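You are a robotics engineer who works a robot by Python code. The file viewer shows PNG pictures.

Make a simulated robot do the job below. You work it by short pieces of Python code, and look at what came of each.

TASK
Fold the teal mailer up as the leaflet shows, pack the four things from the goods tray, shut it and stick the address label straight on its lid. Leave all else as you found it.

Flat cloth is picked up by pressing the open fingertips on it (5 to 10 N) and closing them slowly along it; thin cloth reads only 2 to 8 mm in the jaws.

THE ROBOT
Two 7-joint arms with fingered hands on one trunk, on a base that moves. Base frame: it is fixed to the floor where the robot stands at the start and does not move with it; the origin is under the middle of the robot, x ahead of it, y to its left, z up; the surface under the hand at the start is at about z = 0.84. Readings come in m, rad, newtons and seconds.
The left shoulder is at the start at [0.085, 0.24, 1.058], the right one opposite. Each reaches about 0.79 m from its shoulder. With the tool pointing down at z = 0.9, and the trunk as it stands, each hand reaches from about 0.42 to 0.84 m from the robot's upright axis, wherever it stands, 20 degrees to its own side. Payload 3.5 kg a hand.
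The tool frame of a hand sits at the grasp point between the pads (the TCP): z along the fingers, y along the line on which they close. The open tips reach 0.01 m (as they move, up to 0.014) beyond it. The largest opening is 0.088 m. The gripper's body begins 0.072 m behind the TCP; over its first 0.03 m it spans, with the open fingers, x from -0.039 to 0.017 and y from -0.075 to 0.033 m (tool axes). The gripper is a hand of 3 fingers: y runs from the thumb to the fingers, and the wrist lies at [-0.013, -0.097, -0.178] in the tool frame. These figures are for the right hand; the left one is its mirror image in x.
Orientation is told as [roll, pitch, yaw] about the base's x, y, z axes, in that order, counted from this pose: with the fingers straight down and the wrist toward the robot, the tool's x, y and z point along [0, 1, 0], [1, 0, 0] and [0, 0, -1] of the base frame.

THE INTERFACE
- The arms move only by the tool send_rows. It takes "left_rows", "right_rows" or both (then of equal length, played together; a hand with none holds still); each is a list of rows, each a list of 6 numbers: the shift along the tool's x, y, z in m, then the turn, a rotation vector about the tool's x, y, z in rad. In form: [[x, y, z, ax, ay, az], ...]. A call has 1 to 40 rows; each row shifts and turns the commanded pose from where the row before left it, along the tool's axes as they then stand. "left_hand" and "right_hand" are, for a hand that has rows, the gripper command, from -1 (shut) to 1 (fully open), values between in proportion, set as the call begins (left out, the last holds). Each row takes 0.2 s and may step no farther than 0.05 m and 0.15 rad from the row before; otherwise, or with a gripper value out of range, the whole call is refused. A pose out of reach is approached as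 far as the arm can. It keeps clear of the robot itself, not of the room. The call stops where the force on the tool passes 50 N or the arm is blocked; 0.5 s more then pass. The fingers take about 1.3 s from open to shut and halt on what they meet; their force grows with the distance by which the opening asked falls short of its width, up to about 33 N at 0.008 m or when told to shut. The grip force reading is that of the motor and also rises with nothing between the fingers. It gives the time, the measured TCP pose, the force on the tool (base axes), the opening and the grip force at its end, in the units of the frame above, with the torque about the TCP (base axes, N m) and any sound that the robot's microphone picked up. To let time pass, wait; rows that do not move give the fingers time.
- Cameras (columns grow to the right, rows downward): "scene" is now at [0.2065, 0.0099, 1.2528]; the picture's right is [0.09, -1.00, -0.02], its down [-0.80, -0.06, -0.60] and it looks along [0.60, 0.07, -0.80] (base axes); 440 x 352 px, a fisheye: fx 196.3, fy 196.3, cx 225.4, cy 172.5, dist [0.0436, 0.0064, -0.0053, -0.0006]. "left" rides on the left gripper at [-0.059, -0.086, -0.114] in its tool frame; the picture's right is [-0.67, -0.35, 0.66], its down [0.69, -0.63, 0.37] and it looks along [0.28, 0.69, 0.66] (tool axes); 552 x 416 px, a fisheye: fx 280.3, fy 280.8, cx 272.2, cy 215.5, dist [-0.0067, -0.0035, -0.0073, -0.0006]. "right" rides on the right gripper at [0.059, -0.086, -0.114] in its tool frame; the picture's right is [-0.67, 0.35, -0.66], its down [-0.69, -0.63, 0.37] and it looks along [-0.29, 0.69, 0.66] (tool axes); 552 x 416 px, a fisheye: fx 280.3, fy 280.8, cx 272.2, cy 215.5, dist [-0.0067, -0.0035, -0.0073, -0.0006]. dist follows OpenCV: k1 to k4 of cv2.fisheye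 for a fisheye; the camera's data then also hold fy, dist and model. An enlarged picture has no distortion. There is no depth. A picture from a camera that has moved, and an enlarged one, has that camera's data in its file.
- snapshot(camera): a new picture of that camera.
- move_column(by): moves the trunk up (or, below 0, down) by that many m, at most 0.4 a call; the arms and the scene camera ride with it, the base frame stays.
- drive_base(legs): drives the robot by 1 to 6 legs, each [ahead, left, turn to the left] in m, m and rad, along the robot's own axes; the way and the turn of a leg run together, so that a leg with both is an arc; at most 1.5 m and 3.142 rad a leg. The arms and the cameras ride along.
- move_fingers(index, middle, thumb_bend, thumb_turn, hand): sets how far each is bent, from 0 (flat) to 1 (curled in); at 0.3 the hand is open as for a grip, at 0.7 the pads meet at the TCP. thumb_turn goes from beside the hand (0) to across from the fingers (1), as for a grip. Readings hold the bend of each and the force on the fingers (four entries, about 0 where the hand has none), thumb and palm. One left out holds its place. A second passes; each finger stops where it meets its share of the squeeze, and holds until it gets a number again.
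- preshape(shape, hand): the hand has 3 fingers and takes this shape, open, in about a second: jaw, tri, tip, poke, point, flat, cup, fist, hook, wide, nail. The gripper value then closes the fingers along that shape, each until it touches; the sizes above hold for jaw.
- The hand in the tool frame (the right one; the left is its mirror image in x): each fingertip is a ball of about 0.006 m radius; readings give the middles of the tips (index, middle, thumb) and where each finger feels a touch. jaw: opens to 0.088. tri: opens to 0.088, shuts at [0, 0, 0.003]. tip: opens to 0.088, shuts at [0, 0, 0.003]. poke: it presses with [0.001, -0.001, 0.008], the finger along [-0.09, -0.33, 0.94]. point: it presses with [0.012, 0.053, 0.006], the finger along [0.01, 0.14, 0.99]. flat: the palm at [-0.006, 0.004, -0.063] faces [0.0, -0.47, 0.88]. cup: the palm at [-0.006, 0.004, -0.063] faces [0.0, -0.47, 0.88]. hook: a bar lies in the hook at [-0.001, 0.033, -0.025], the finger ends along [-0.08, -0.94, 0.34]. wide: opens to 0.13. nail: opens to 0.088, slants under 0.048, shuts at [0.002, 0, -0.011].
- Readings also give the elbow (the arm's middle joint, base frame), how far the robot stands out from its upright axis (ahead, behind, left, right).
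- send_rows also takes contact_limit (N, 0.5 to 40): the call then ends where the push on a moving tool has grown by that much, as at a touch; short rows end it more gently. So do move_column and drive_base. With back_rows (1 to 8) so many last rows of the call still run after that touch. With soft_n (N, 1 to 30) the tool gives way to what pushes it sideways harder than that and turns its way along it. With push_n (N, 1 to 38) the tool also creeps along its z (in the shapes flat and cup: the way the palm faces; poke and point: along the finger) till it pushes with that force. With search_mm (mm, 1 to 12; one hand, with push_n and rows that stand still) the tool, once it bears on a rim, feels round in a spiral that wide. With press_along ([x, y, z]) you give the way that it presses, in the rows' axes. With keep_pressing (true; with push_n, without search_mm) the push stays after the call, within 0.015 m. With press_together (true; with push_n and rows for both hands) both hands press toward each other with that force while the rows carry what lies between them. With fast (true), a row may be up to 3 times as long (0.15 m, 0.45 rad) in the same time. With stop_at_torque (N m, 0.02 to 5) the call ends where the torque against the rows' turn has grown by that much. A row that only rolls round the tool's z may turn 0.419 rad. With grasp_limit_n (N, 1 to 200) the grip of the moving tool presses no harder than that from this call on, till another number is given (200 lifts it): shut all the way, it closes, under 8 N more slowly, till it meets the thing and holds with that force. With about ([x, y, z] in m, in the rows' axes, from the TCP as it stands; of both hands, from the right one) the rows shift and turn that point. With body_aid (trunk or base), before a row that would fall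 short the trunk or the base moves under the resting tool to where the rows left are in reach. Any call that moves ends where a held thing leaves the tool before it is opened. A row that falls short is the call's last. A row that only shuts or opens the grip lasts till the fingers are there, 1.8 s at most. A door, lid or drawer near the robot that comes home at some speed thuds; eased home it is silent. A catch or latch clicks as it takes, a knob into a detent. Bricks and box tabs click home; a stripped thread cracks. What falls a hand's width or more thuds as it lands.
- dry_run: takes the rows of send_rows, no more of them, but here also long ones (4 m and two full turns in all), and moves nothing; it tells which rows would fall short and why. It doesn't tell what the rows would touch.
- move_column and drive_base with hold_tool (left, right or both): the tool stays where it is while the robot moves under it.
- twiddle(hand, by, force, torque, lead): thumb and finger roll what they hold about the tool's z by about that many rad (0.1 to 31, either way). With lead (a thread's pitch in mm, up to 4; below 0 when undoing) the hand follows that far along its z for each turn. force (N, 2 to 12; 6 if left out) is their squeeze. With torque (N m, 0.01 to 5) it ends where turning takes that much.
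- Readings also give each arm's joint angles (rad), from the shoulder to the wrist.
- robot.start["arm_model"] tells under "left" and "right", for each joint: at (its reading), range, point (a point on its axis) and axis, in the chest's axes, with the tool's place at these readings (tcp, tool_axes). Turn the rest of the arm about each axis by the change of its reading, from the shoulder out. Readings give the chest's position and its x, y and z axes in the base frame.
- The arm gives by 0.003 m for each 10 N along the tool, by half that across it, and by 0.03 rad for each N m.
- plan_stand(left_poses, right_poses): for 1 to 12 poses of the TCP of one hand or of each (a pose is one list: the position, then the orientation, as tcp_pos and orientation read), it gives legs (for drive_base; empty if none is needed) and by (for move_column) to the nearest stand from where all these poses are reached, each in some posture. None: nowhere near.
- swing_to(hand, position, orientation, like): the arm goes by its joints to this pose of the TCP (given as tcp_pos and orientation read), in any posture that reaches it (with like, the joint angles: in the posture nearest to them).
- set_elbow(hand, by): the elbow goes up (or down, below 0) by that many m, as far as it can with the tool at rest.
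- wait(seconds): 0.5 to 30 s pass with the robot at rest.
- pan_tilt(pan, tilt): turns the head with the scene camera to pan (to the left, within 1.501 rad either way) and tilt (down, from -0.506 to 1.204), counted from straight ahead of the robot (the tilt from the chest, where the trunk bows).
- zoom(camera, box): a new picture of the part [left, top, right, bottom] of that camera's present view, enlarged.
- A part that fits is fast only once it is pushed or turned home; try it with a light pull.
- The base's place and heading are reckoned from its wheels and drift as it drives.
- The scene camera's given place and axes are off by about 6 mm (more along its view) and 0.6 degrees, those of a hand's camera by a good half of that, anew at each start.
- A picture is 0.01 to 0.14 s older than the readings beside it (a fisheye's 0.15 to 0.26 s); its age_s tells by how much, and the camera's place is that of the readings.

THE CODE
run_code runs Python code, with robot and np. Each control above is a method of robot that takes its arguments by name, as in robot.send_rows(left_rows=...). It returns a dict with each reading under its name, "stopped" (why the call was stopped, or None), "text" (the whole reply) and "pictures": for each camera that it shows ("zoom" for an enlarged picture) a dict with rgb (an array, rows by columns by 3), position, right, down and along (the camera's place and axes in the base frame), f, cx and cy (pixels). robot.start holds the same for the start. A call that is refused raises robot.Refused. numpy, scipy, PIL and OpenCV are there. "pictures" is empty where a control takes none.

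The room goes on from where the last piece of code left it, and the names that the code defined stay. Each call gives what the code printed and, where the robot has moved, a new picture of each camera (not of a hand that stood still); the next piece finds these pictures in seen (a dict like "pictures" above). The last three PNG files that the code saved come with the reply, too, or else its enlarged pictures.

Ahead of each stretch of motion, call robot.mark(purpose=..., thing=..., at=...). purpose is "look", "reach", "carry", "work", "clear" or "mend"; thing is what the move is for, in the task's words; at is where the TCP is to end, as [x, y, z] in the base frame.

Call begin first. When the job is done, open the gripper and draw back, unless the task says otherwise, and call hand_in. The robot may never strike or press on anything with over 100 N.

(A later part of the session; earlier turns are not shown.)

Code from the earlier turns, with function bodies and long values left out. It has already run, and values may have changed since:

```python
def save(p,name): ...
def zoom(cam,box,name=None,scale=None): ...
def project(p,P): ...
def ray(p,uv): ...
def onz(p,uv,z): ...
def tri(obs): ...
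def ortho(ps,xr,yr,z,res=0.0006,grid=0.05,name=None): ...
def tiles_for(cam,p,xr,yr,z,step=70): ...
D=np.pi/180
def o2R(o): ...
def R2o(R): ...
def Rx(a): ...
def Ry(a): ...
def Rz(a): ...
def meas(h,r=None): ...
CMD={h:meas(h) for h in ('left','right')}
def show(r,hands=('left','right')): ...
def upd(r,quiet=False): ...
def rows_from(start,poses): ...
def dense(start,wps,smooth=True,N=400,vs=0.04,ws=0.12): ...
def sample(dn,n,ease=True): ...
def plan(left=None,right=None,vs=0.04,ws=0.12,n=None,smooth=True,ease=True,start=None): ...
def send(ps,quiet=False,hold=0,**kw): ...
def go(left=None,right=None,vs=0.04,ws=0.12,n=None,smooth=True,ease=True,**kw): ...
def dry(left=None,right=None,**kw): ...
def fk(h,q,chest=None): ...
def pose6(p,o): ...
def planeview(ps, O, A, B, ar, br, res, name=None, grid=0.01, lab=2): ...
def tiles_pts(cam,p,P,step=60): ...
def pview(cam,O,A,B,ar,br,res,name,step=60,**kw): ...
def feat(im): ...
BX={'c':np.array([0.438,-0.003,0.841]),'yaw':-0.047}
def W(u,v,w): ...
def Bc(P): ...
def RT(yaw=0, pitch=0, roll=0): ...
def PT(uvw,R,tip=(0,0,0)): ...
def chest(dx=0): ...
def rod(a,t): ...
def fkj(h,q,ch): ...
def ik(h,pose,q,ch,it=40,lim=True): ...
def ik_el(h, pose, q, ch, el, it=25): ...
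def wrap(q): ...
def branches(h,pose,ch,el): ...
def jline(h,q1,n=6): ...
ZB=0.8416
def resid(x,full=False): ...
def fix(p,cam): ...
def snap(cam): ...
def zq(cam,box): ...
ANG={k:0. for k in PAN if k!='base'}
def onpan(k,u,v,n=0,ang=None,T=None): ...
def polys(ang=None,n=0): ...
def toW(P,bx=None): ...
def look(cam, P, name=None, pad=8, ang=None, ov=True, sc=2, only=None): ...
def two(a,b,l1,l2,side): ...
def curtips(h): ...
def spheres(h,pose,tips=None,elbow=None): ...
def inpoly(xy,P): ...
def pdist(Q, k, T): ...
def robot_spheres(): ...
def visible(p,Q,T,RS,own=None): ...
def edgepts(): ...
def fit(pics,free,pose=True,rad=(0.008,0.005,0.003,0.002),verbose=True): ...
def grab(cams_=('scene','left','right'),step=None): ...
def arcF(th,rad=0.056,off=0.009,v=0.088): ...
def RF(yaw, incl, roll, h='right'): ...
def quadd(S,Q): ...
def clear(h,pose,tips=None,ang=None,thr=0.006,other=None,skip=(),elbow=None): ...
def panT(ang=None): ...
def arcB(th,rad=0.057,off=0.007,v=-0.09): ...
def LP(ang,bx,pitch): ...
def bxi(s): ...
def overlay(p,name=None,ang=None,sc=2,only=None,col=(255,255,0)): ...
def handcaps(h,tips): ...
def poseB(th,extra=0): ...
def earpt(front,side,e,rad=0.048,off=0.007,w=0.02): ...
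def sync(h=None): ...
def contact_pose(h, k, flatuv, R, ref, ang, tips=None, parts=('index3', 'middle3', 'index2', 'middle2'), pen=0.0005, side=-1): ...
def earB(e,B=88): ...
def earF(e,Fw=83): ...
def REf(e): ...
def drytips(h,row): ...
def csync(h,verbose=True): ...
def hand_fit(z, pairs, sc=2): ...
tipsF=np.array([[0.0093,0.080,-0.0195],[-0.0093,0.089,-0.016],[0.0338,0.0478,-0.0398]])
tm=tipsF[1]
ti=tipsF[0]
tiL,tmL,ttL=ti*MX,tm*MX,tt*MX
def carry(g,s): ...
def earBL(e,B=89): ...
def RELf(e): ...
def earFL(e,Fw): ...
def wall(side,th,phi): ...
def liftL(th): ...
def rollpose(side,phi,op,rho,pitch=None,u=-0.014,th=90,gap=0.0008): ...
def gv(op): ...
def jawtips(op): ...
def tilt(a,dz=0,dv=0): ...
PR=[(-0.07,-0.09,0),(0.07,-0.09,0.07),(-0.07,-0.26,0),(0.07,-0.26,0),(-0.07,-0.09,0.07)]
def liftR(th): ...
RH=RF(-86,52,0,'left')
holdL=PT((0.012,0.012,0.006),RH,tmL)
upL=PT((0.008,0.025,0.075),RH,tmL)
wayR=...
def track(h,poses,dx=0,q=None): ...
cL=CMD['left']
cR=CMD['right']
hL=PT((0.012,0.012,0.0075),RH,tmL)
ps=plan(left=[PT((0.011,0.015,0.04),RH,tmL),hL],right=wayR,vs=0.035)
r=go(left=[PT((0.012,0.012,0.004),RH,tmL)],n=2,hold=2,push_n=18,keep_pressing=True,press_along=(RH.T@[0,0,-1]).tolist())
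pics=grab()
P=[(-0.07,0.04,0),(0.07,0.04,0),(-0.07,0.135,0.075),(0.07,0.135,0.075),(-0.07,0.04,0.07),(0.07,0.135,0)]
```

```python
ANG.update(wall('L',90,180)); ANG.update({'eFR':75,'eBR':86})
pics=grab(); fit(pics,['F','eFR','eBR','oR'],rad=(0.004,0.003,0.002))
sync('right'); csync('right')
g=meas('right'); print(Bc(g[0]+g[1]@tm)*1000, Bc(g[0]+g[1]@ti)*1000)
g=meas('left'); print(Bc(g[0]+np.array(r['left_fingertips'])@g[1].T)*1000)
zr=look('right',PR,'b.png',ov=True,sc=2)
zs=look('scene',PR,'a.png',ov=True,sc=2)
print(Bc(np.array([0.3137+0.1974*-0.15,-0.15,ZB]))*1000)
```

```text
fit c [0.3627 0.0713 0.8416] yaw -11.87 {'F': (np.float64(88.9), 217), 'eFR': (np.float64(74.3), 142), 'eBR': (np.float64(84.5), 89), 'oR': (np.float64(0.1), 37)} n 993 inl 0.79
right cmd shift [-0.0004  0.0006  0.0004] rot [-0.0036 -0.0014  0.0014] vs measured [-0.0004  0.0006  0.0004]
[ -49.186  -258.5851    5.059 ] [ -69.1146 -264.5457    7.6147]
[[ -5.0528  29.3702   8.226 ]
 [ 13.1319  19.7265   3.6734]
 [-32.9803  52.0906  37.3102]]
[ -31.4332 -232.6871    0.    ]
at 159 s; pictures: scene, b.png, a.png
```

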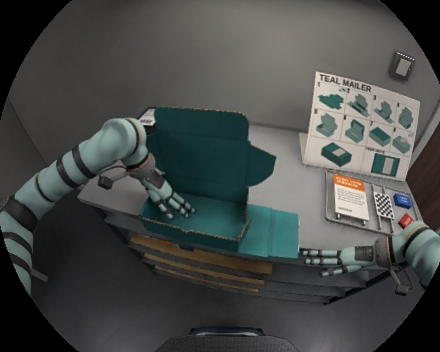

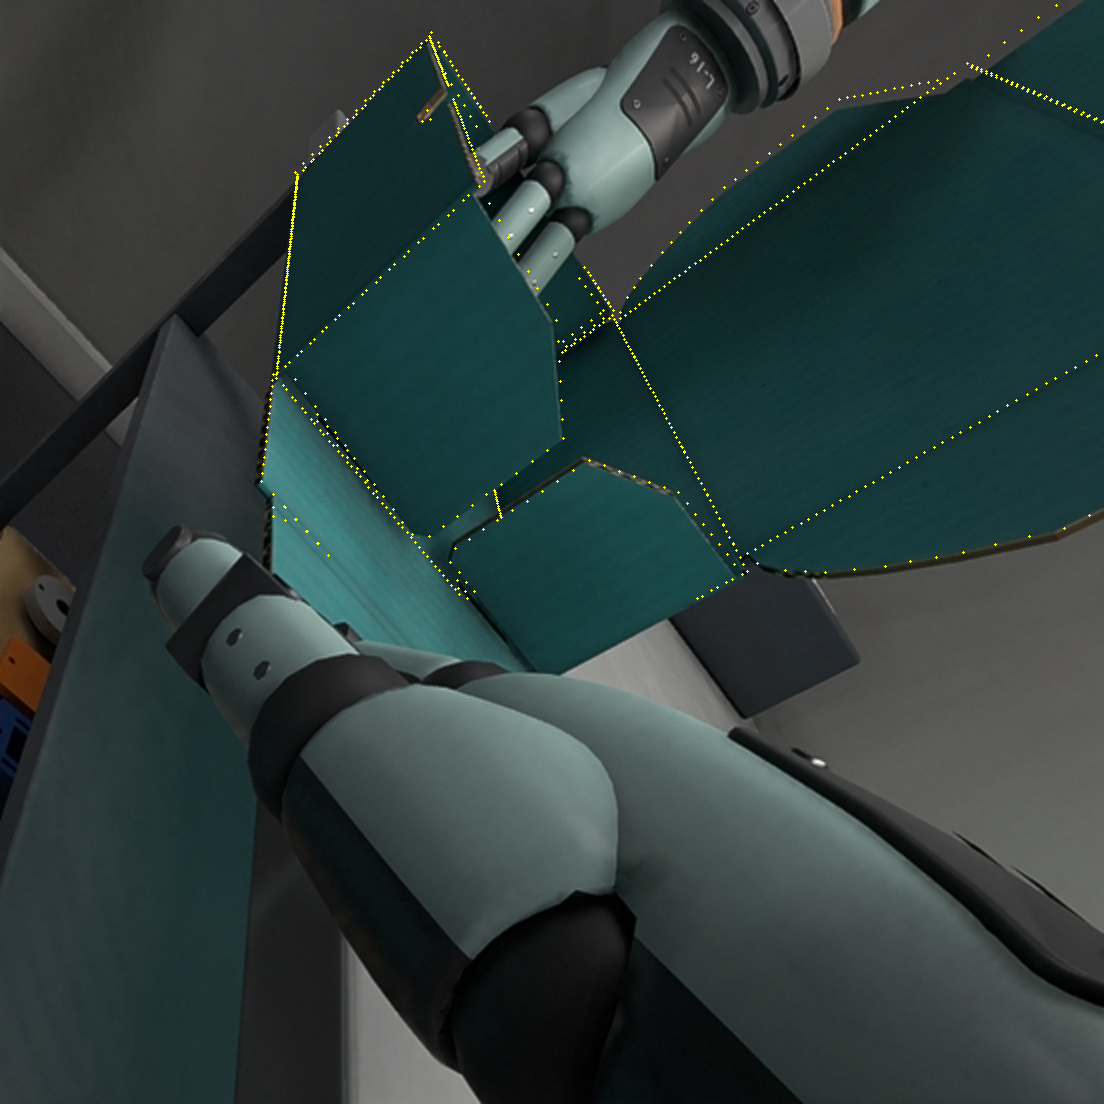

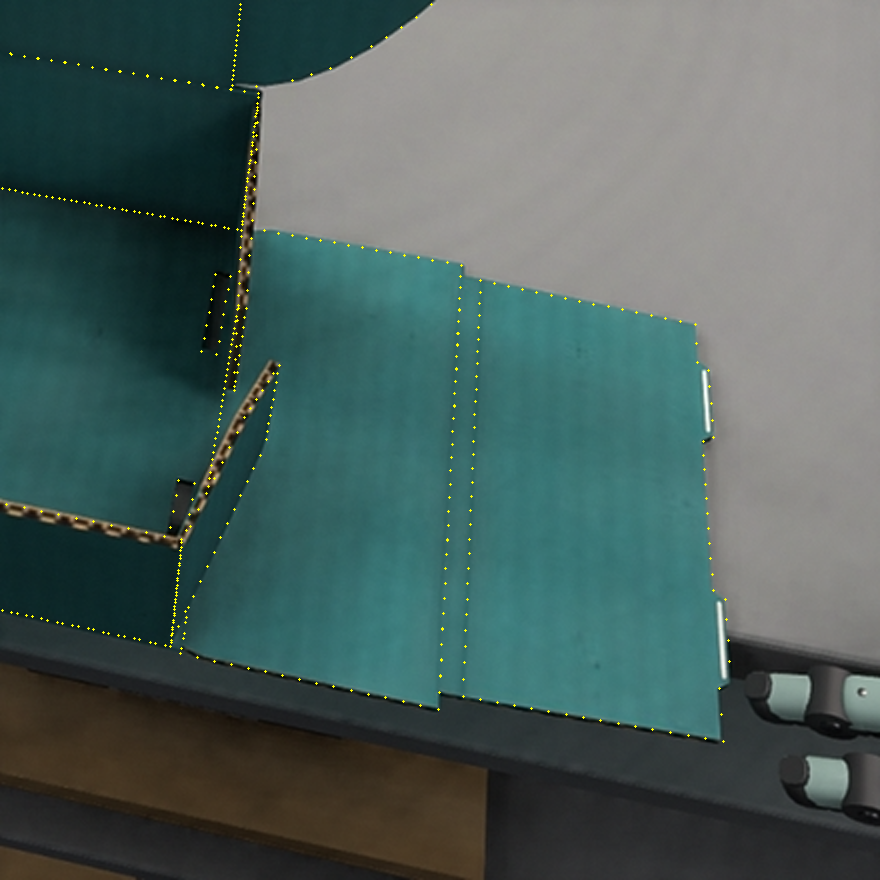

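```python
R0=RF(80,22,0,'right')
under=[PT((-0.051,-0.266,-0.004),R0,tm),PT((-0.051,-0.262,-0.014),R0,tm),PT((-0.051,-0.243,-0.013),R0,tm)]
lifts=[liftR(t) for t in (5,15,30,50)]
dry(right=under+lifts)
robot.mark(purpose='reach',thing='right side wall of the mailer',at=under[-1][0].tolist())
r=go(right=under,vs=0.012,ease=False)
robot.mark(purpose='work',thing='right side wall of the mailer',at=lifts[-1][0].tolist())
r=go(right=lifts,vs=0.016)
show(r,('left',))
ANG.update(wall('R',50,18))
zs=look('scene',PR[:2]+[(-0.07,-0.2,0.12),(0.07,-0.2,0.12),(-0.07,-0.09,0.07)],'a.png',ov=True,sc=2)
zl=look('left',PR[:2]+[(-0.07,-0.2,0.12),(0.07,-0.2,0.12),(-0.07,-0.09,0.07),(0.07,-0.09,0)],'b.png',ov=True,sc=2)
```

```text
dry: every row is in reach
right fingertips at the last pose, as now bent (base frame): [[0.266, -0.101, 0.943], [0.286, -0.099, 0.938], [0.233, -0.124, 0.962]]
t 161.2 stopped None
  right p [ 0.2223 -0.2331  0.8021] o [ 0.2 -6.2 68.1] F [0.4, 0.6, 0.6] T [0.01, 0.01, -0.03] op 0.0 gf 0.1 ff [0.1, 0.0, 0.0, 0.1, 0.0, 0.0] q [-0.02  1.    0.13  2.43  1.86 -1.44 -0.12]
  >> left_touch: [-, [0.0083, 0.0932, -0.0163], -]
  >> right joints allow a turn about the tool's z of: [0.175, -3.491]
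t 164.5 stopped None
  right p [ 0.2508 -0.1809  0.9229] o [-0.2  1.3 71.4] F [-0.5, -1.7, 0.0] T [0.0, 0.0, -0.04] op 0.0 gf 0.1 ff [0.1, 0.8, 0.1, 0.0, 0.0, 0.0] q [ 0.72  1.33 -0.18  2.46  2.13 -1.52  0.39]
  >> left_touch: [-, [0.0085, 0.0922, -0.0138], -]
  >> right_touch: [-, [-0.0066, 0.0974, -0.017], -]
  >> right joints allow a turn about the tool's z of: [0.0, -1.222]
t 164.5 stopped None
  left p [0.3821 0.1779 0.8615] o [  0.7  20.8 -97.5] F [0.0, -1.9, 19.1] T [-1.81, 0.1, -0.03] op 0.0806 gf 0.0 ff [0.0, 19.2, 0.1, 0.0, 0.0, 0.0] q [ 1.26  1.02 -0.83  1.83  2.18 -1.86 -0.1 ]
  >> left_touch: [-, [0.0085, 0.0922, -0.0138], -]
  >> right_touch: [-, [-0.0066, 0.0974, -0.017], -]
  >> right joints allow a turn about the tool's z of: [0.0, -1.222]
at 165 s; pictures: scene, right, left, a.png, b.png
```

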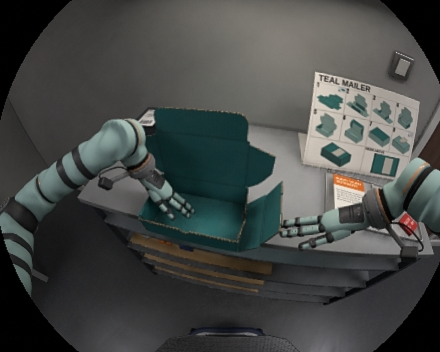

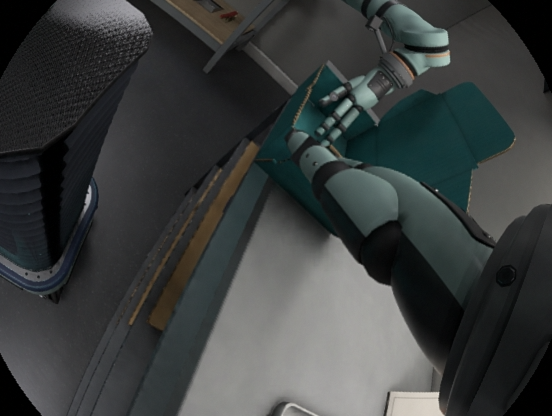

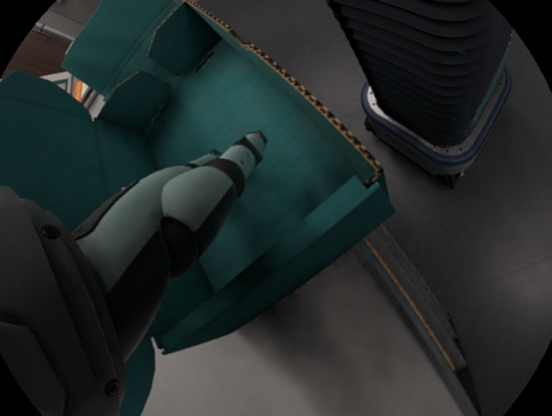

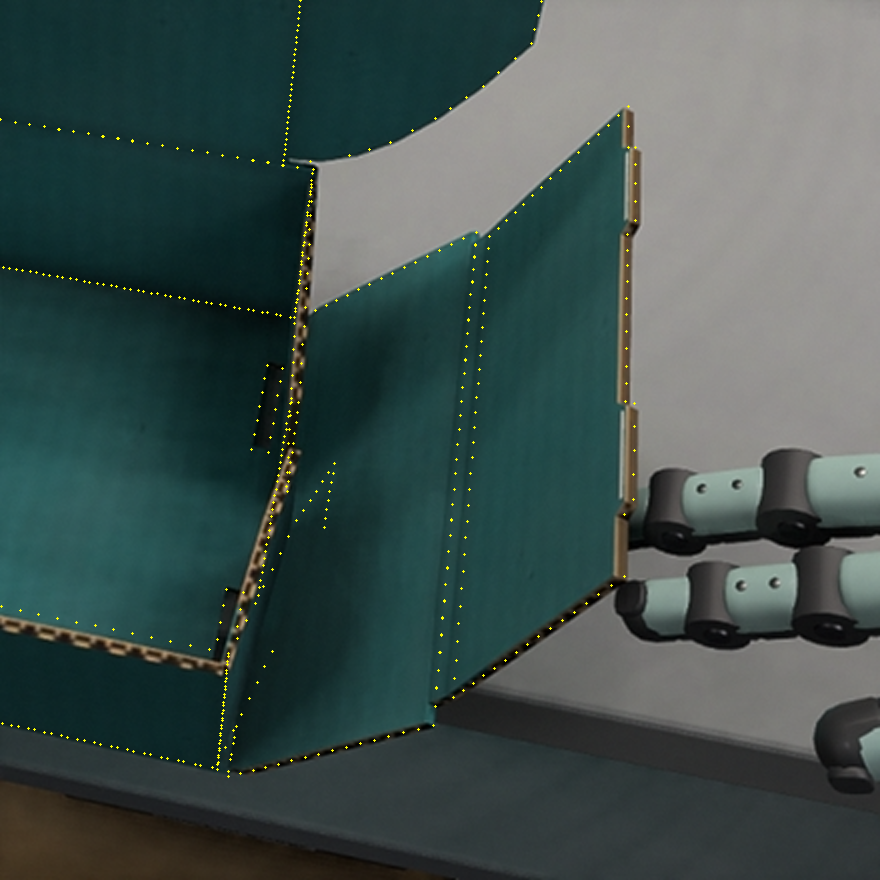

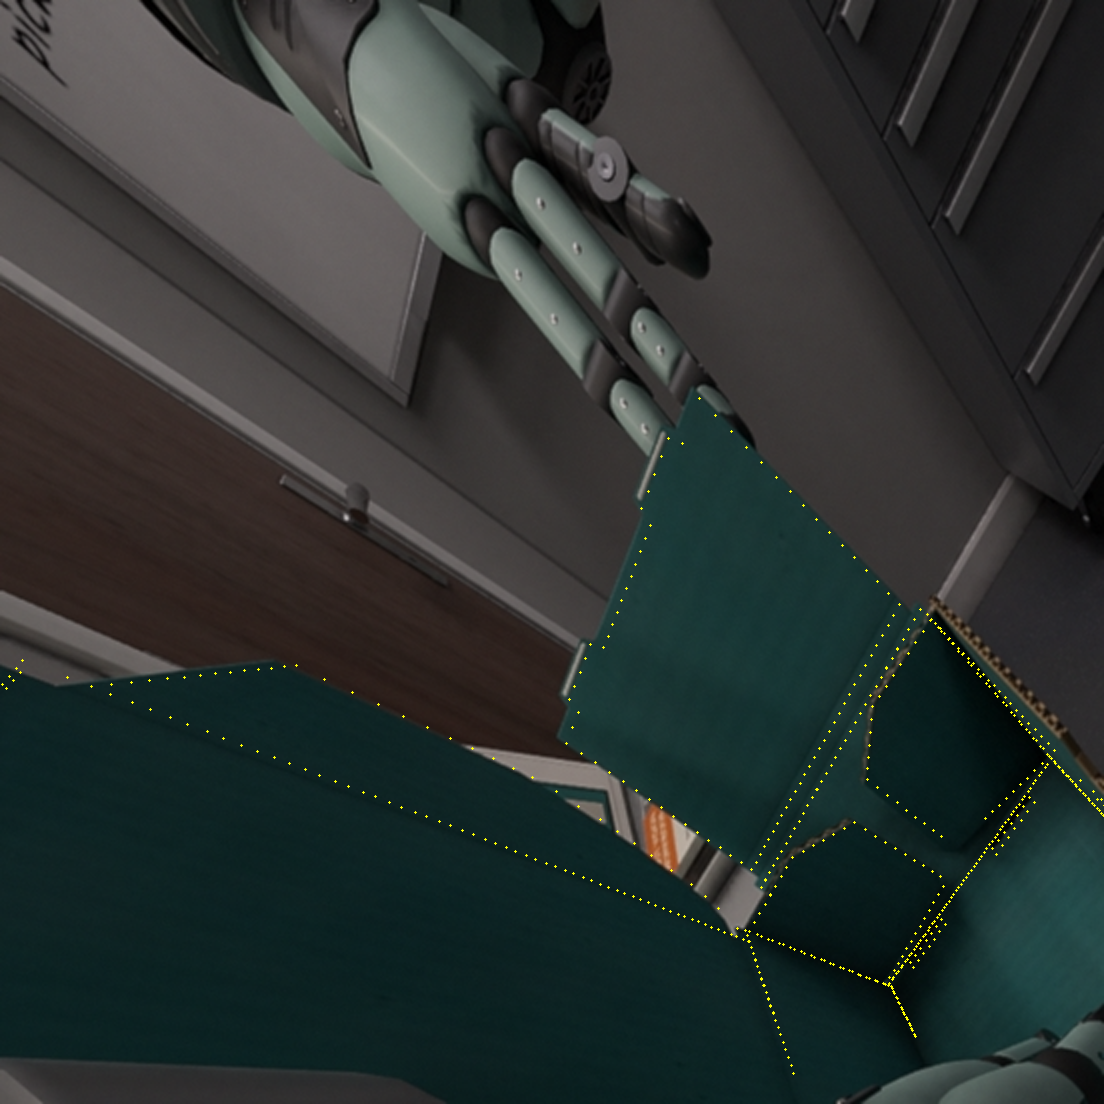

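```python
ANG.update({'eFR':84,'F':86})
pics=grab(); fit(pics,['F','eFR','eBR','oR','iR'],rad=(0.004,0.003,0.002))
ANG.update({'eFR':90,'eBR':90})
lifts=[liftR(t) for t in (70,87)]
print(clear('right',lifts[-1],jawtips(0.088),ang=wall('R',87,22)))
rolls=[rollpose('R',ph,0.047,rho,p) for ph,rho,p in ((15,44,12),(35,44,20),(55,44,27),(72,43,27),(86,42,24))]
for ph,op,rho in ((100,0.047,42),(118,0.034,33),(135,0.034,38),(148,0.0185,27),(160,0.0185,30)):
    rollpose('R',ph,op,rho)
dry(right=lifts+rolls)
```

```text
fit c [0.3632 0.0706 0.8416] yaw -12.03 {'F': (np.float64(85.3), 227), 'eFR': (np.float64(87.4), 123), 'eBR': (np.float64(86.5), 68), 'oR': (np.float64(51.3), 112), 'iR': (np.float64(6.4), 71)} n 1068 inl 0.78

phi 15 op 0.047 pitch 12 fingers s,w -4.2 115.9 thumb 54.8 104.1 | middle2/iR -1, middle3/iR 0, index2/iR 0, index3/iR 1
phi 35 op 0.047 pitch 20 fingers s,w -21.7 110.8 thumb 35.0 90.9 | index3/iR -1, middle3/iR -0, middle2/iR 3, index2/iR 3
phi 55 op 0.047 pitch 27 fingers s,w -34.9 101.4 thumb 19.0 74.8 | index3/iR -1, middle3/iR 0
phi 72 op 0.047 pitch 27 fingers s,w -42.3 89.9 thumb 11.6 63.3 | index3/iR -1, middle3/iR 0
phi 86 op 0.047 pitch 24 fingers s,w -45.5 79.7 thumb 9.7 55.9 | index3/iR -1, middle3/iR 1, thumb2/oR 2
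phi 100 op 0.047 pitch 24.0 fingers s,w -47.2 68.9 thumb 8.0 45.1 | index3/iR -1, middle3/iR 1, thumb2/oR 1, thumb2/eFR 3
phi 118 op 0.034 pitch 16.0 fingers s,w -37.6 59.2 thumb 8.1 46.7 | index3/iR -1, middle3/iR 1, thumb2/oR 1, thumb2/eFR 3
phi 135 op 0.034 pitch 18.0 fingers s,w -37.2 45.5 thumb 8.0 31.4 | index3/iR -1, middle3/iR 0, thumb2/oR 1, thumb2/eFR 3
phi 148 op 0.0185 pitch 0.0 fingers s,w -25.8 47.7 thumb 6.3 48.0 | thumb2/oR -1, index3/iR -1, middle3/iR 0, thumb2/eFR 2
phi 160 op 0.0185 pitch 20.0 fingers s,w -22.3 40.4 thumb 8.0 29.7 | index3/iR -1, middle3/iR -0, thumb2/oR 1, thumb2/eFR 3
dry: every row is in reach
right fingertips at the last pose, as now bent (base frame): [[0.331, 0.045, 0.964], [0.352, 0.05, 0.962], [0.3, 0.013, 0.968]]
at 165 s; pictures: scene, 1199_zoom.png, 1200_zoom.png, 1201_zoom.png
```

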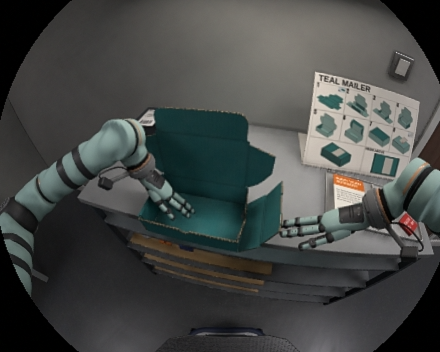

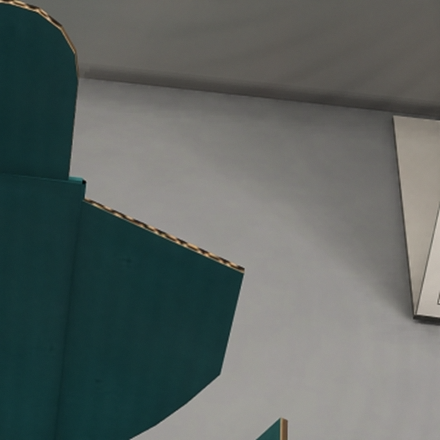

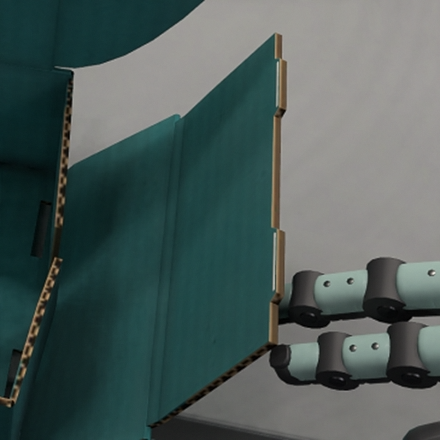

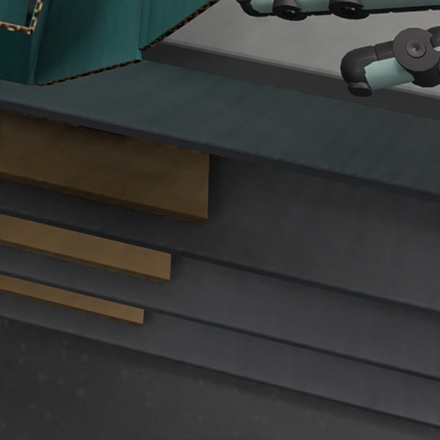

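```python
robot.mark(purpose='work',thing='right side wall of the mailer',at=lifts[-1][0].tolist())
r=go(right=lifts,vs=0.018)
r=upd(robot.preshape(shape='jaw',hand='right'),quiet=True)
robot.mark(purpose='work',thing='right inner wall of the mailer',at=rolls[-1][0].tolist())
ps=plan(right=rolls[:1],n=4); r=send(ps,right_hand=gv(0.047),quiet=True)
r=go(right=rolls[1:],vs=0.012,ws=0.08)
ANG.update(wall('R',90,86))
PRW=[(-0.07,-0.04,0),(0.07,-0.04,0.08),(-0.07,-0.14,0),(0.07,-0.14,0.1),(-0.07,-0.04,0.08)]
zs=look('scene',PRW,'a.png',ov=True,sc=2)
zl=look('left',PRW,'b.png',ov=True,sc=2)
```

```text
t 166.4 stopped None
  right p [ 0.2925 -0.1153  0.9538] o [ 0.2  6.5 73.7] F [-0.7, -0.8, -0.7] T [0.0, -0.01, 0.05] op 0.0 gf 0.0 ff [0.0, 0.7, 0.0, 0.1, 0.0, 0.1] q [ 1.26  1.1  -0.58  2.27  2.16 -1.72  0.63]
  >> left_touch: [-, [0.0084, 0.0914, -0.0141], -]
  >> right_touch: [-, [-0.0062, 0.0979, -0.0196], -]
  >> right joints allow a turn about the tool's z of: [2.618, -1.047]
t 170.6 stopped None
  right p [ 0.3268 -0.0197  0.9126] o [ -0.1 -24.4  78. ] F [0.6, 0.0, 1.8] T [0.05, -0.01, -0.05] op 0.0477 gf 0.0 ff [0.0, 2.1, 0.0, 0.1, 0.0, 0.0] q [ 0.85  0.7  -0.41  2.18  1.71 -1.33  0.17]
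  >> left_touch: [-, [0.0081, 0.0904, -0.0138], -]
  >> right_touch: [-, [-0.0075, 0.0299, 0.0097], -]
  >> right joints allow a turn about the tool's z of: [1.571, -4.363]
at 171 s; pictures: scene, right, a.png, b.png
```

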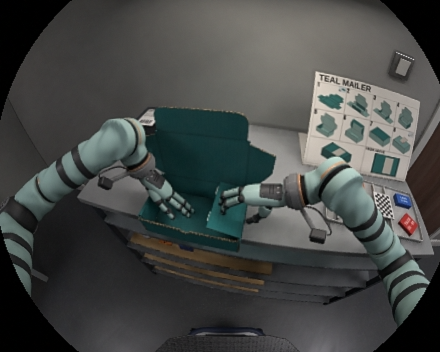

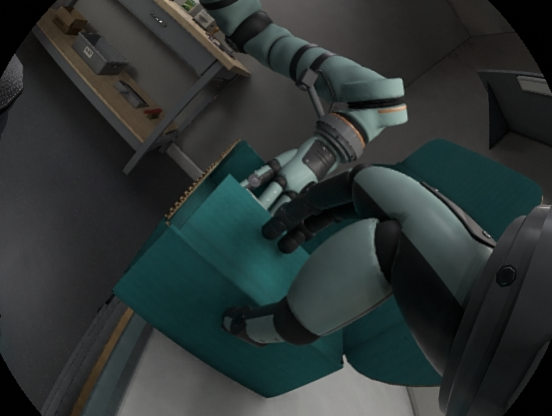

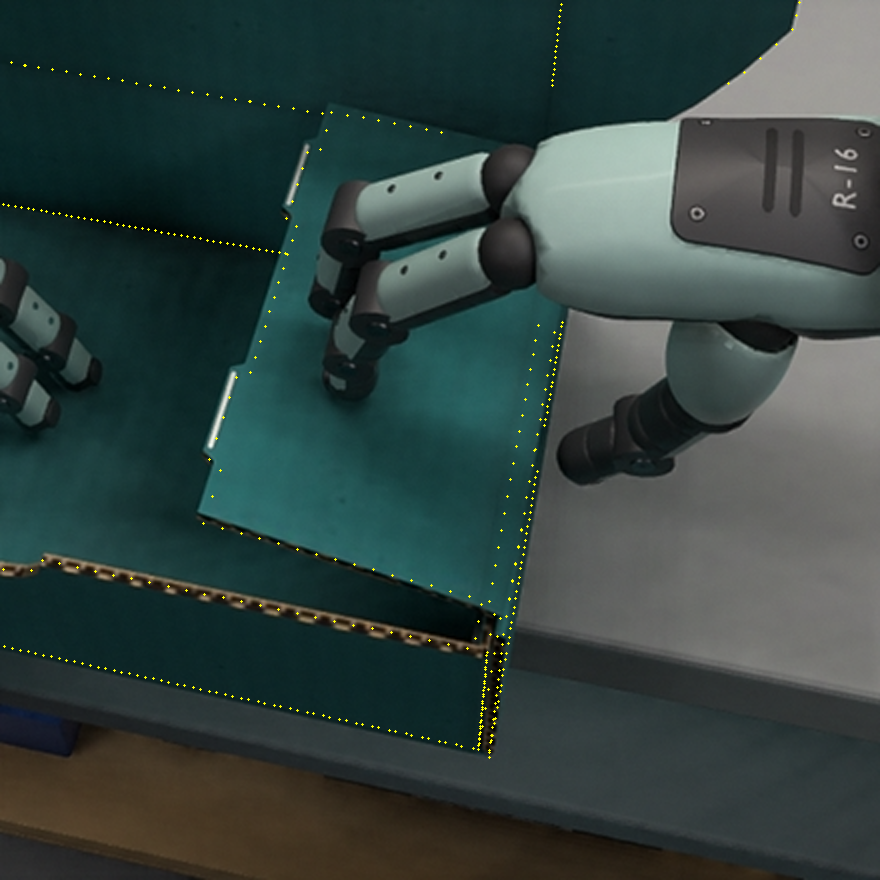

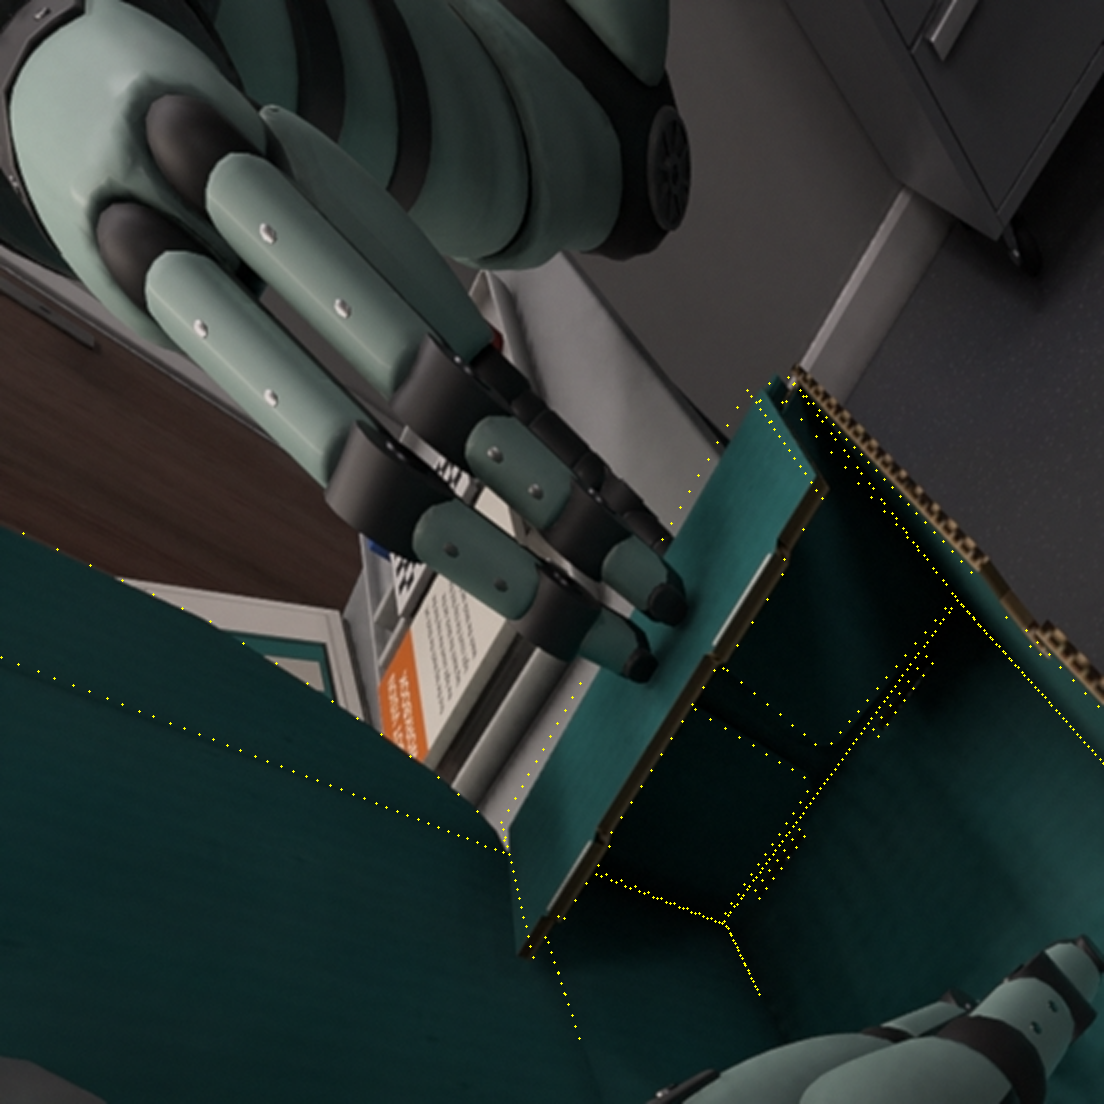

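```python
g100=rollpose('R',100,0.047,42,23); g118=rollpose('R',118,0.034,33,16); g135=rollpose('R',135,0.034,36,10); g148=rollpose('R',150,0.020,27,2)
gP=PT((-0.012,-0.1095,0.039),RT(90,1)); gT=PT((-0.012,-0.1125,0.0385),RT(90,15))
for g,op in ((gP,0.016),(gT,0.009)): print(Bc(g[0]+np.array(jawtips(op))@g[1].T)*1000)
robot.mark(purpose='work',thing='right inner wall of the mailer',at=gT[0].tolist())
r=go(right=[g100],n=2,ease=False,quiet=True)
r=go(right=[g118,g135],n=5,ease=False,right_hand=gv(0.034),quiet=True)
r=go(right=[g148],n=3,ease=False,right_hand=gv(0.020))
r=go(right=[gP],n=3,ease=False,right_hand=-1,grasp_limit_n=26)
r=go(right=[gT],n=5,hold=1)
g=meas('right'); print(Bc(g[0]+np.array(r['right_fingertips'])@g[1].T)*1000)
zl=look('left',[(-0.07,-0.085,0),(0.07,-0.085,0),(-0.07,-0.115,0.03),(0.07,-0.115,0.03)],'a.png',ov=False,sc=2,pad=4)
zs=look('scene',PRW,'b.png',ov=False,sc=2)
```

```text
phi 100 op 0.047 pitch 23 fingers s,w -47.2 68.9 thumb 8.5 46.1 | index3/iR -1, middle3/iR 1, thumb2/oR 1, thumb2/eFR 4
phi 118 op 0.034 pitch 16 fingers s,w -37.6 59.2 thumb 8.1 46.7 | index3/iR -1, middle3/iR 1, thumb2/oR 1, thumb2/eFR 3
phi 135 op 0.034 pitch 10 fingers s,w -36.0 47.2 thumb 10.7 39.5 | index3/iR -1, middle3/iR 1, thumb2/oR 3
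phi 150 op 0.02 pitch 2 fingers s,w -25.2 46.9 thumb 8.4 46.0 | index3/iR -1, middle3/iR 0, thumb2/oR 1, thumb2/eFR 4
[[ -17.058   -95.1864   35.4168]
 [  -2.8841  -94.9283   36.1248]
 [ -12.     -124.7487   35.5349]]
[[ -17.0341 -101.0975   37.8751]
 [  -2.9318 -101.0649   38.3684]
 [ -12.     -123.1653   32.3781]]
  off right [0.0012 0.0005 0.0016] 0.005
t 174.0 stopped None
  right p [ 0.3257 -0.0278  0.8916] o [ 0.1 -2.1 77.9] F [1.2, 4.3, 0.6] T [0.06, 0.02, 0.02] op 0.0315 gf 5.0 ff [2.2, 1.7, 0.0, 0.0, 0.1, 0.0] q [ 1.12  0.75 -0.64  2.11  1.8  -1.62  0.48]
  >> left_touch: [-, [0.0082, 0.0923, -0.0149], -]
  >> right_touch: [[0.0057, 0.0187, 0.006], [-0.011, 0.022, 0.008], -]
  >> right joints allow a turn about the tool's z of: [1.571, -1.571]
t 175.1 stopped stopped in row 3 (right hand): the held thing left the tool; the commanded pose is now the measured one
  right p [ 0.3267 -0.0305  0.8844] o [ 0.  -1.5 77.9] F [-0.1, 2.2, 0.1] T [0.04, 0.03, 0.01] op 0.0231 gf 5.3 ff [2.4, 1.1, 0.0, 0.0, 0.5, 0.0] q [ 1.12  0.75 -0.65  2.1   1.79 -1.62  0.46]
  >> left_touch: [-, [0.0089, 0.0904, -0.014], -]
  >> right_touch: [[0.0048, 0.0148, 0.0052], [-0.0093, 0.0154, 0.0047], [0.0008, -0.0086, 0.0017]]
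  >> right joints allow a turn about the tool's z of: [1.571, -1.571]
  >> stopped in row 3 (right hand): the held thing left the tool; the commanded pose is now the measured one
t 176.9 stopped None
  right p [ 0.3284 -0.0338  0.8825] o [ -0.1 -14.9  78.3] F [-0.9, 6.9, 4.1] T [0.01, 0.01, 0.02] op 0.0179 gf 19.5 ff [12.4, 7.6, 0.0, 0.0, 13.3, 0.0] q [ 0.89  0.74 -0.49  2.15  1.72 -1.43  0.22]
  >> left_touch: [-, [0.0077, 0.0921, -0.015], -]
  >> right_touch: [[0.0048, 0.0135, 0.0041], [-0.0088, 0.0141, 0.0043], [0.0003, -0.005, 0.0015]]
  >> right joints allow a turn about the tool's z of: [1.571, -4.363]
  off right [0.0004 0.0032 0.0024] 0.006
[[ -17.4967  -91.422    40.8005]
 [  -3.4984  -91.178    41.3744]
 [ -13.1437 -117.0609   39.2547]]
at 177 s; pictures: scene, right, a.png, b.png
```

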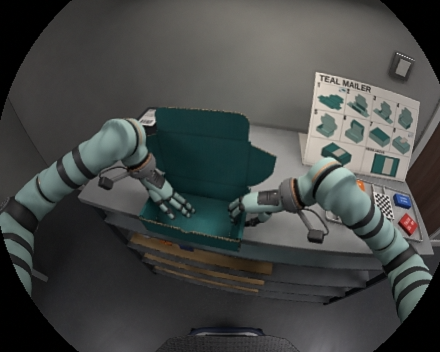

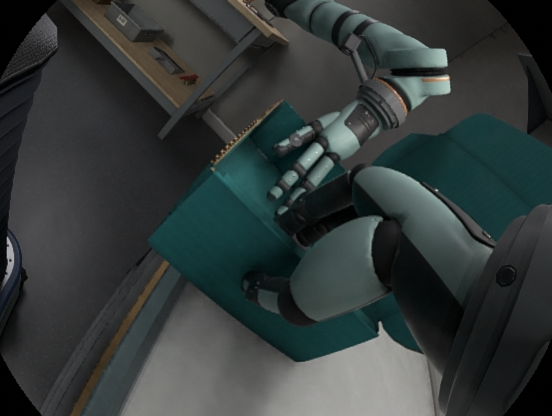

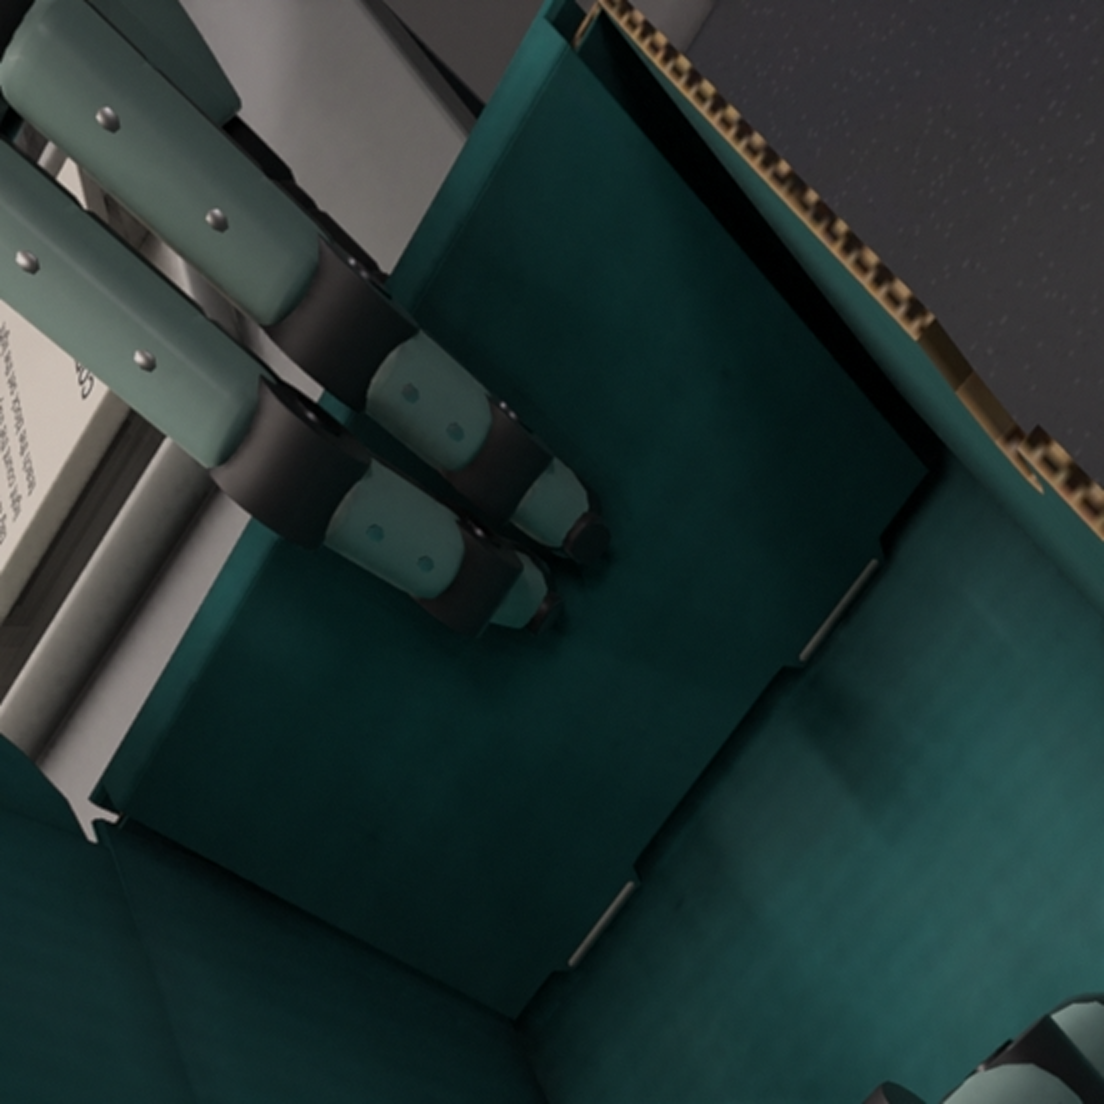

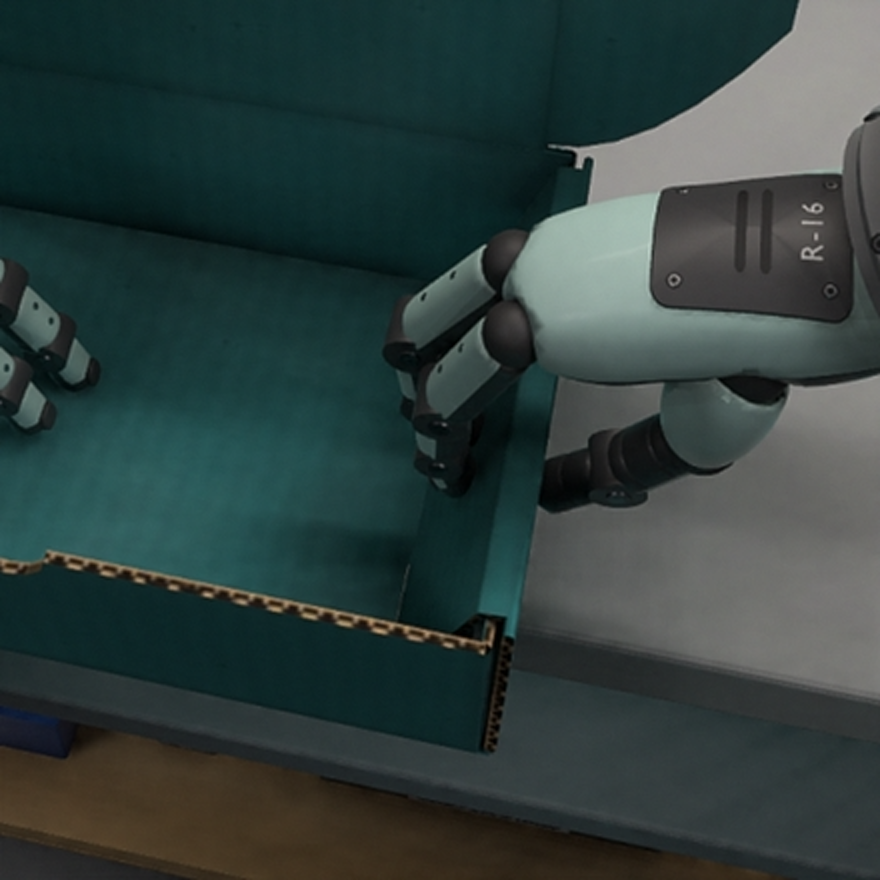

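```python
csync('right')
ax=Rz(BX['yaw'])@np.array([1.,0,0])
c=CMD['right']; pv=c[0]+c[1]@np.array([0.0003,-0.008,0.0015])
g=tilt(-14,0.0005,0.0); print(R2o(g[1])/D, clear('right',g,jawtips(0.009),skip=('iR','oR','eFR','eBR','sR')))
robot.mark(purpose='work',thing='right inner wall of the mailer',at=g[0].tolist())
ps=plan(right=[g],n=6); ps['right']=[c]*2+ps['right']
r=send(ps,hold=1)
g=meas('right'); print(Bc(g[0]+np.array(r['right_fingertips'])@g[1].T)*1000)
zl=look('left',[(-0.07,-0.085,0),(0.07,-0.085,0),(-0.07,-0.115,0.03),(0.07,-0.115,0.03)],'a.png',ov=False,sc=2,pad=4)
```

```text
right cmd shift [ 0.0004 -0.0007  0.0003] rot [0.0024 0.0014 0.0007] vs measured [ 0.     -0.0039 -0.0021]
[  0.1113 -29.1182  77.9809] 
t 179.1 stopped None
  right p [ 0.3269 -0.0358  0.8808] o [  0.  -28.6  78.2] F [-0.1, 7.8, 0.3] T [-0.24, 0.03, 0.08] op 0.0156 gf 25.9 ff [18.1, 10.5, 0.0, 0.0, 23.5, 0.1] q [ 0.68  0.67 -0.34  2.16  1.73 -1.26 -0.04]
  >> left_touch: [-, [0.0071, 0.0933, -0.0145], -]
  >> right_touch: [[0.0041, 0.0129, 0.003], [-0.0106, 0.0146, 0.0041], [0.0008, -0.0034, 0.0013]]
  >> right joints allow a turn about the tool's z of: [1.745, -4.363]
  off right [-0.0013  0.0029 -0.0018] 0.01
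[[ -18.1099  -95.0931   42.9612]
 [  -3.5099  -95.0719   44.0786]
 [ -13.5177 -117.2396   35.7782]]
at 179 s; pictures: scene, right, a.png
```

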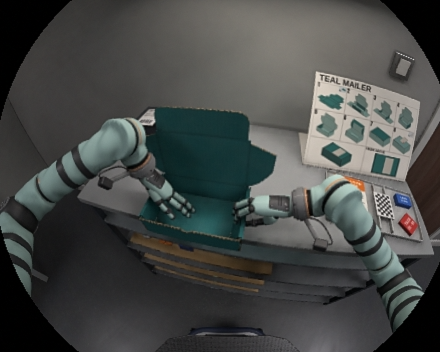

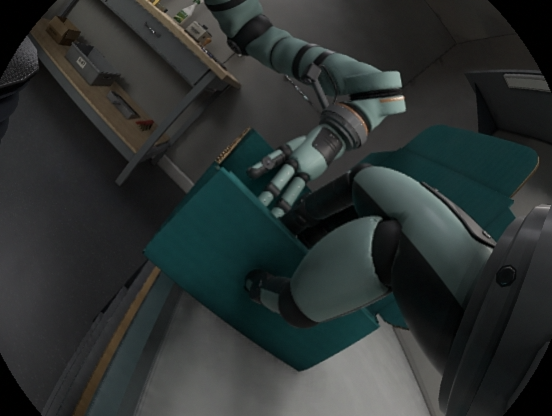

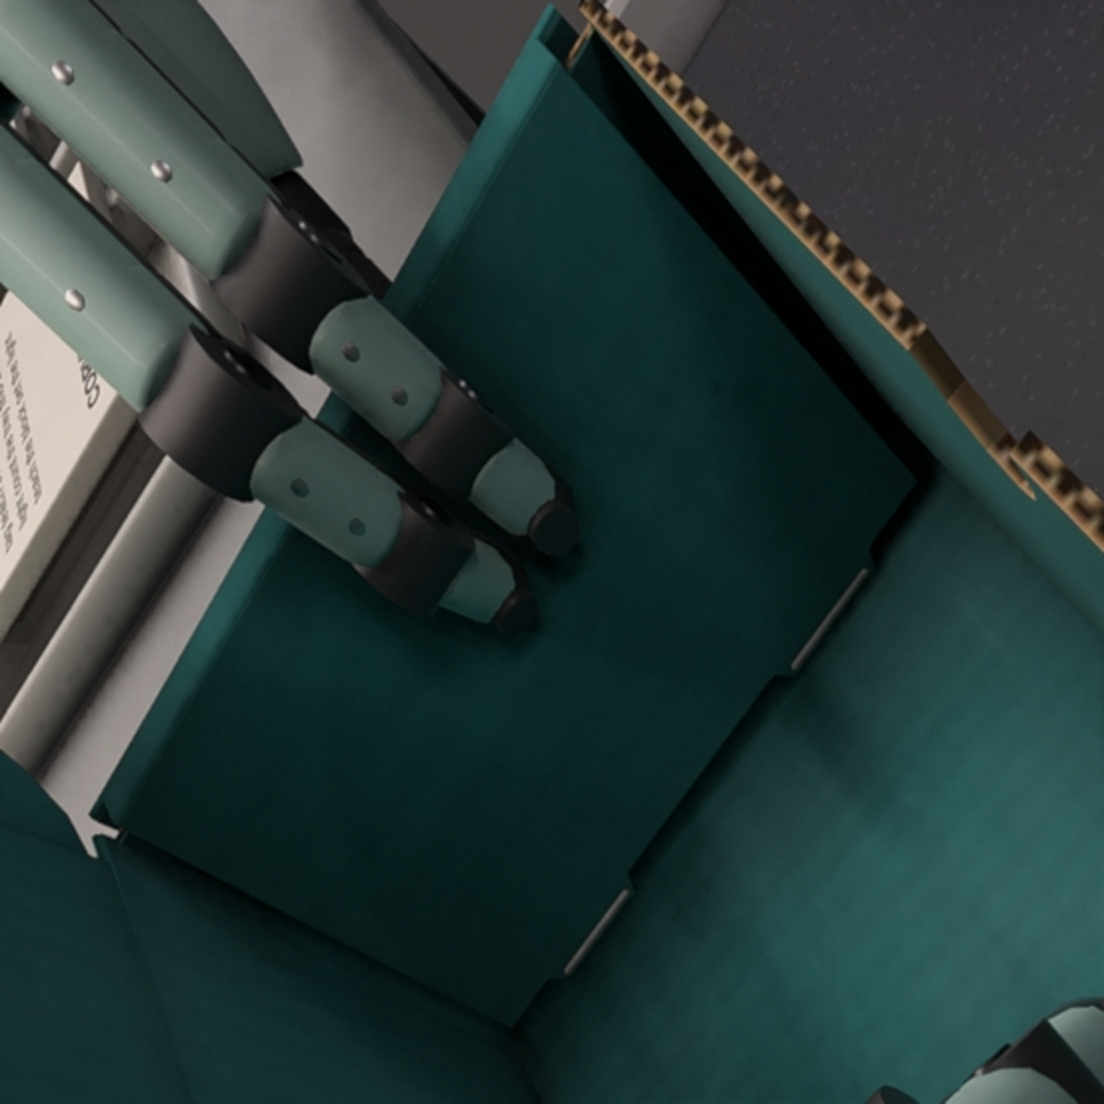

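```python
a={'oR':90,'sR':105,'iR':63}
for w_,p_,op in ((0.026,0,0.024),(0.026,0,0.018),(0.026,14,0.009),(0.022,0,0.024),(0.022,14,0.009)):
    g=PT((-0.012,-0.108 if op>0.01 else -0.1115,w_),RT(90,p_)); print(w_,p_,op,np.round(Bc(g[0]+np.array(jawtips(op))@g[1].T)*1000,1).tolist(),clear('right',g,jawtips(op),ang=a if op>0.01 else wall('R',90,180),skip=('eFR','eBR'),thr=0.008))
```

```text
0.026 0 0.024 [[-17.1, -89.9, 22.0], [-2.8, -89.5, 22.8], [-12.0, -127.2, 22.8]] index3/iR 2, middle3/iR 3, thumb2/oR 6
0.026 0 0.018 [[-17.1, -92.8, 22.1], [-2.9, -92.5, 22.9], [-12.0, -124.3, 22.8]] index3/iR -1, middle3/iR -0, thumb2/oR 3, index2/iR 6, middle2/iR 7
0.026 14 0.009 [[-17.0, -100.1, 25.2], [-2.9, -100.1, 25.7], [-12.0, -122.3, 20.1]] index3/iR 1, middle3/iR 1, thumb2/oR 1, index1/iR 2, index1/sR 2, middle1/iR 3, middle1/sR 3
0.022 0 0.024 [[-17.1, -89.9, 18.0], [-2.8, -89.5, 18.8], [-12.0, -127.2, 18.8]] index3/iR 1, middle3/iR 2, thumb2/oR 6
0.022 14 0.009 [[-17.0, -100.1, 21.2], [-2.9, -100.1, 21.7], [-12.0, -122.3, 16.1]] index3/iR 1, middle3/iR 1, thumb2/oR 1, index1/iR 2, index1/sR 2, middle1/iR 2, middle1/sR 2
at 179 s; pictures: none, as the robot has not moved
```

```python
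g1=PT((-0.012,-0.1075,0.036),RT(90,16)); g2=PT((-0.012,-0.1075,0.0255),RT(90,-2)); g3=PT((-0.012,-0.1095,0.0255),RT(90,0))
robot.mark(purpose='mend',thing='right inner wall of the mailer',at=g3[0].tolist())
ps=plan(right=[g1,g2],n=6); ps['right']=[CMD['right']]+ps['right']
r=send(ps,right_hand=gv(0.027))
r=go(right=[g3],n=2,hold=5,right_hand=-1,grasp_limit_n=28)
g=meas('right'); print(Bc(g[0]+np.array(r['right_fingertips'])@g[1].T)*1000)
zl=look('left',[(-0.07,-0.085,0),(0.07,-0.085,0),(-0.07,-0.115,0.03),(0.07,-0.115,0.03)],'a.png',ov=False,sc=2,pad=4)
```

```text
t 182.6 stopped None
  right p [ 0.3292 -0.0305  0.869 ] o [-0.1  2.  77.6] F [0.6, 2.9, 3.0] T [0.1, -0.03, 0.07] op 0.0273 gf 0.1 ff [1.4, 2.3, 0.1, 0.0, 0.0, 0.0] q [ 1.14  0.75 -0.72  2.08  1.78 -1.63  0.48]
  >> left_touch: [-, [0.0085, 0.093, -0.0144], -]
  >> right_touch: [[0.0055, 0.0149, 0.004], [-0.0098, 0.0155, 0.0049], -]
  >> right joints allow a turn about the tool's z of: [1.571, -1.571]
  off right [0.0001 0.0016 0.0019] 0.006
t 184.5 stopped None
  right p [ 0.3281 -0.0349  0.8669] o [ 0.1 -0.1 77.8] F [-1.8, -3.8, -0.7] T [0.03, 0.0, 0.01] op 0.0121 gf 28.2 ff [11.5, 5.8, 0.1, 0.0, 21.6, 0.0] q [ 1.09  0.75 -0.67  2.09  1.77 -1.62  0.44]
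  >> left_touch: [-, [0.0071, 0.0917, -0.0135], -]
  >> right_touch: [[0.0037, 0.0086, 0.0021], [-0.009, 0.0086, 0.0019], [-0.0001, -0.0013, 0.0011]]
  >> right joints allow a turn about the tool's z of: [1.571, -1.571]
[[ -16.2254  -98.3435   23.0199]
 [  -3.2241  -97.9805   23.0943]
 [ -11.9667 -113.7568   24.1959]]
at 184 s; pictures: scene, right, a.png
```

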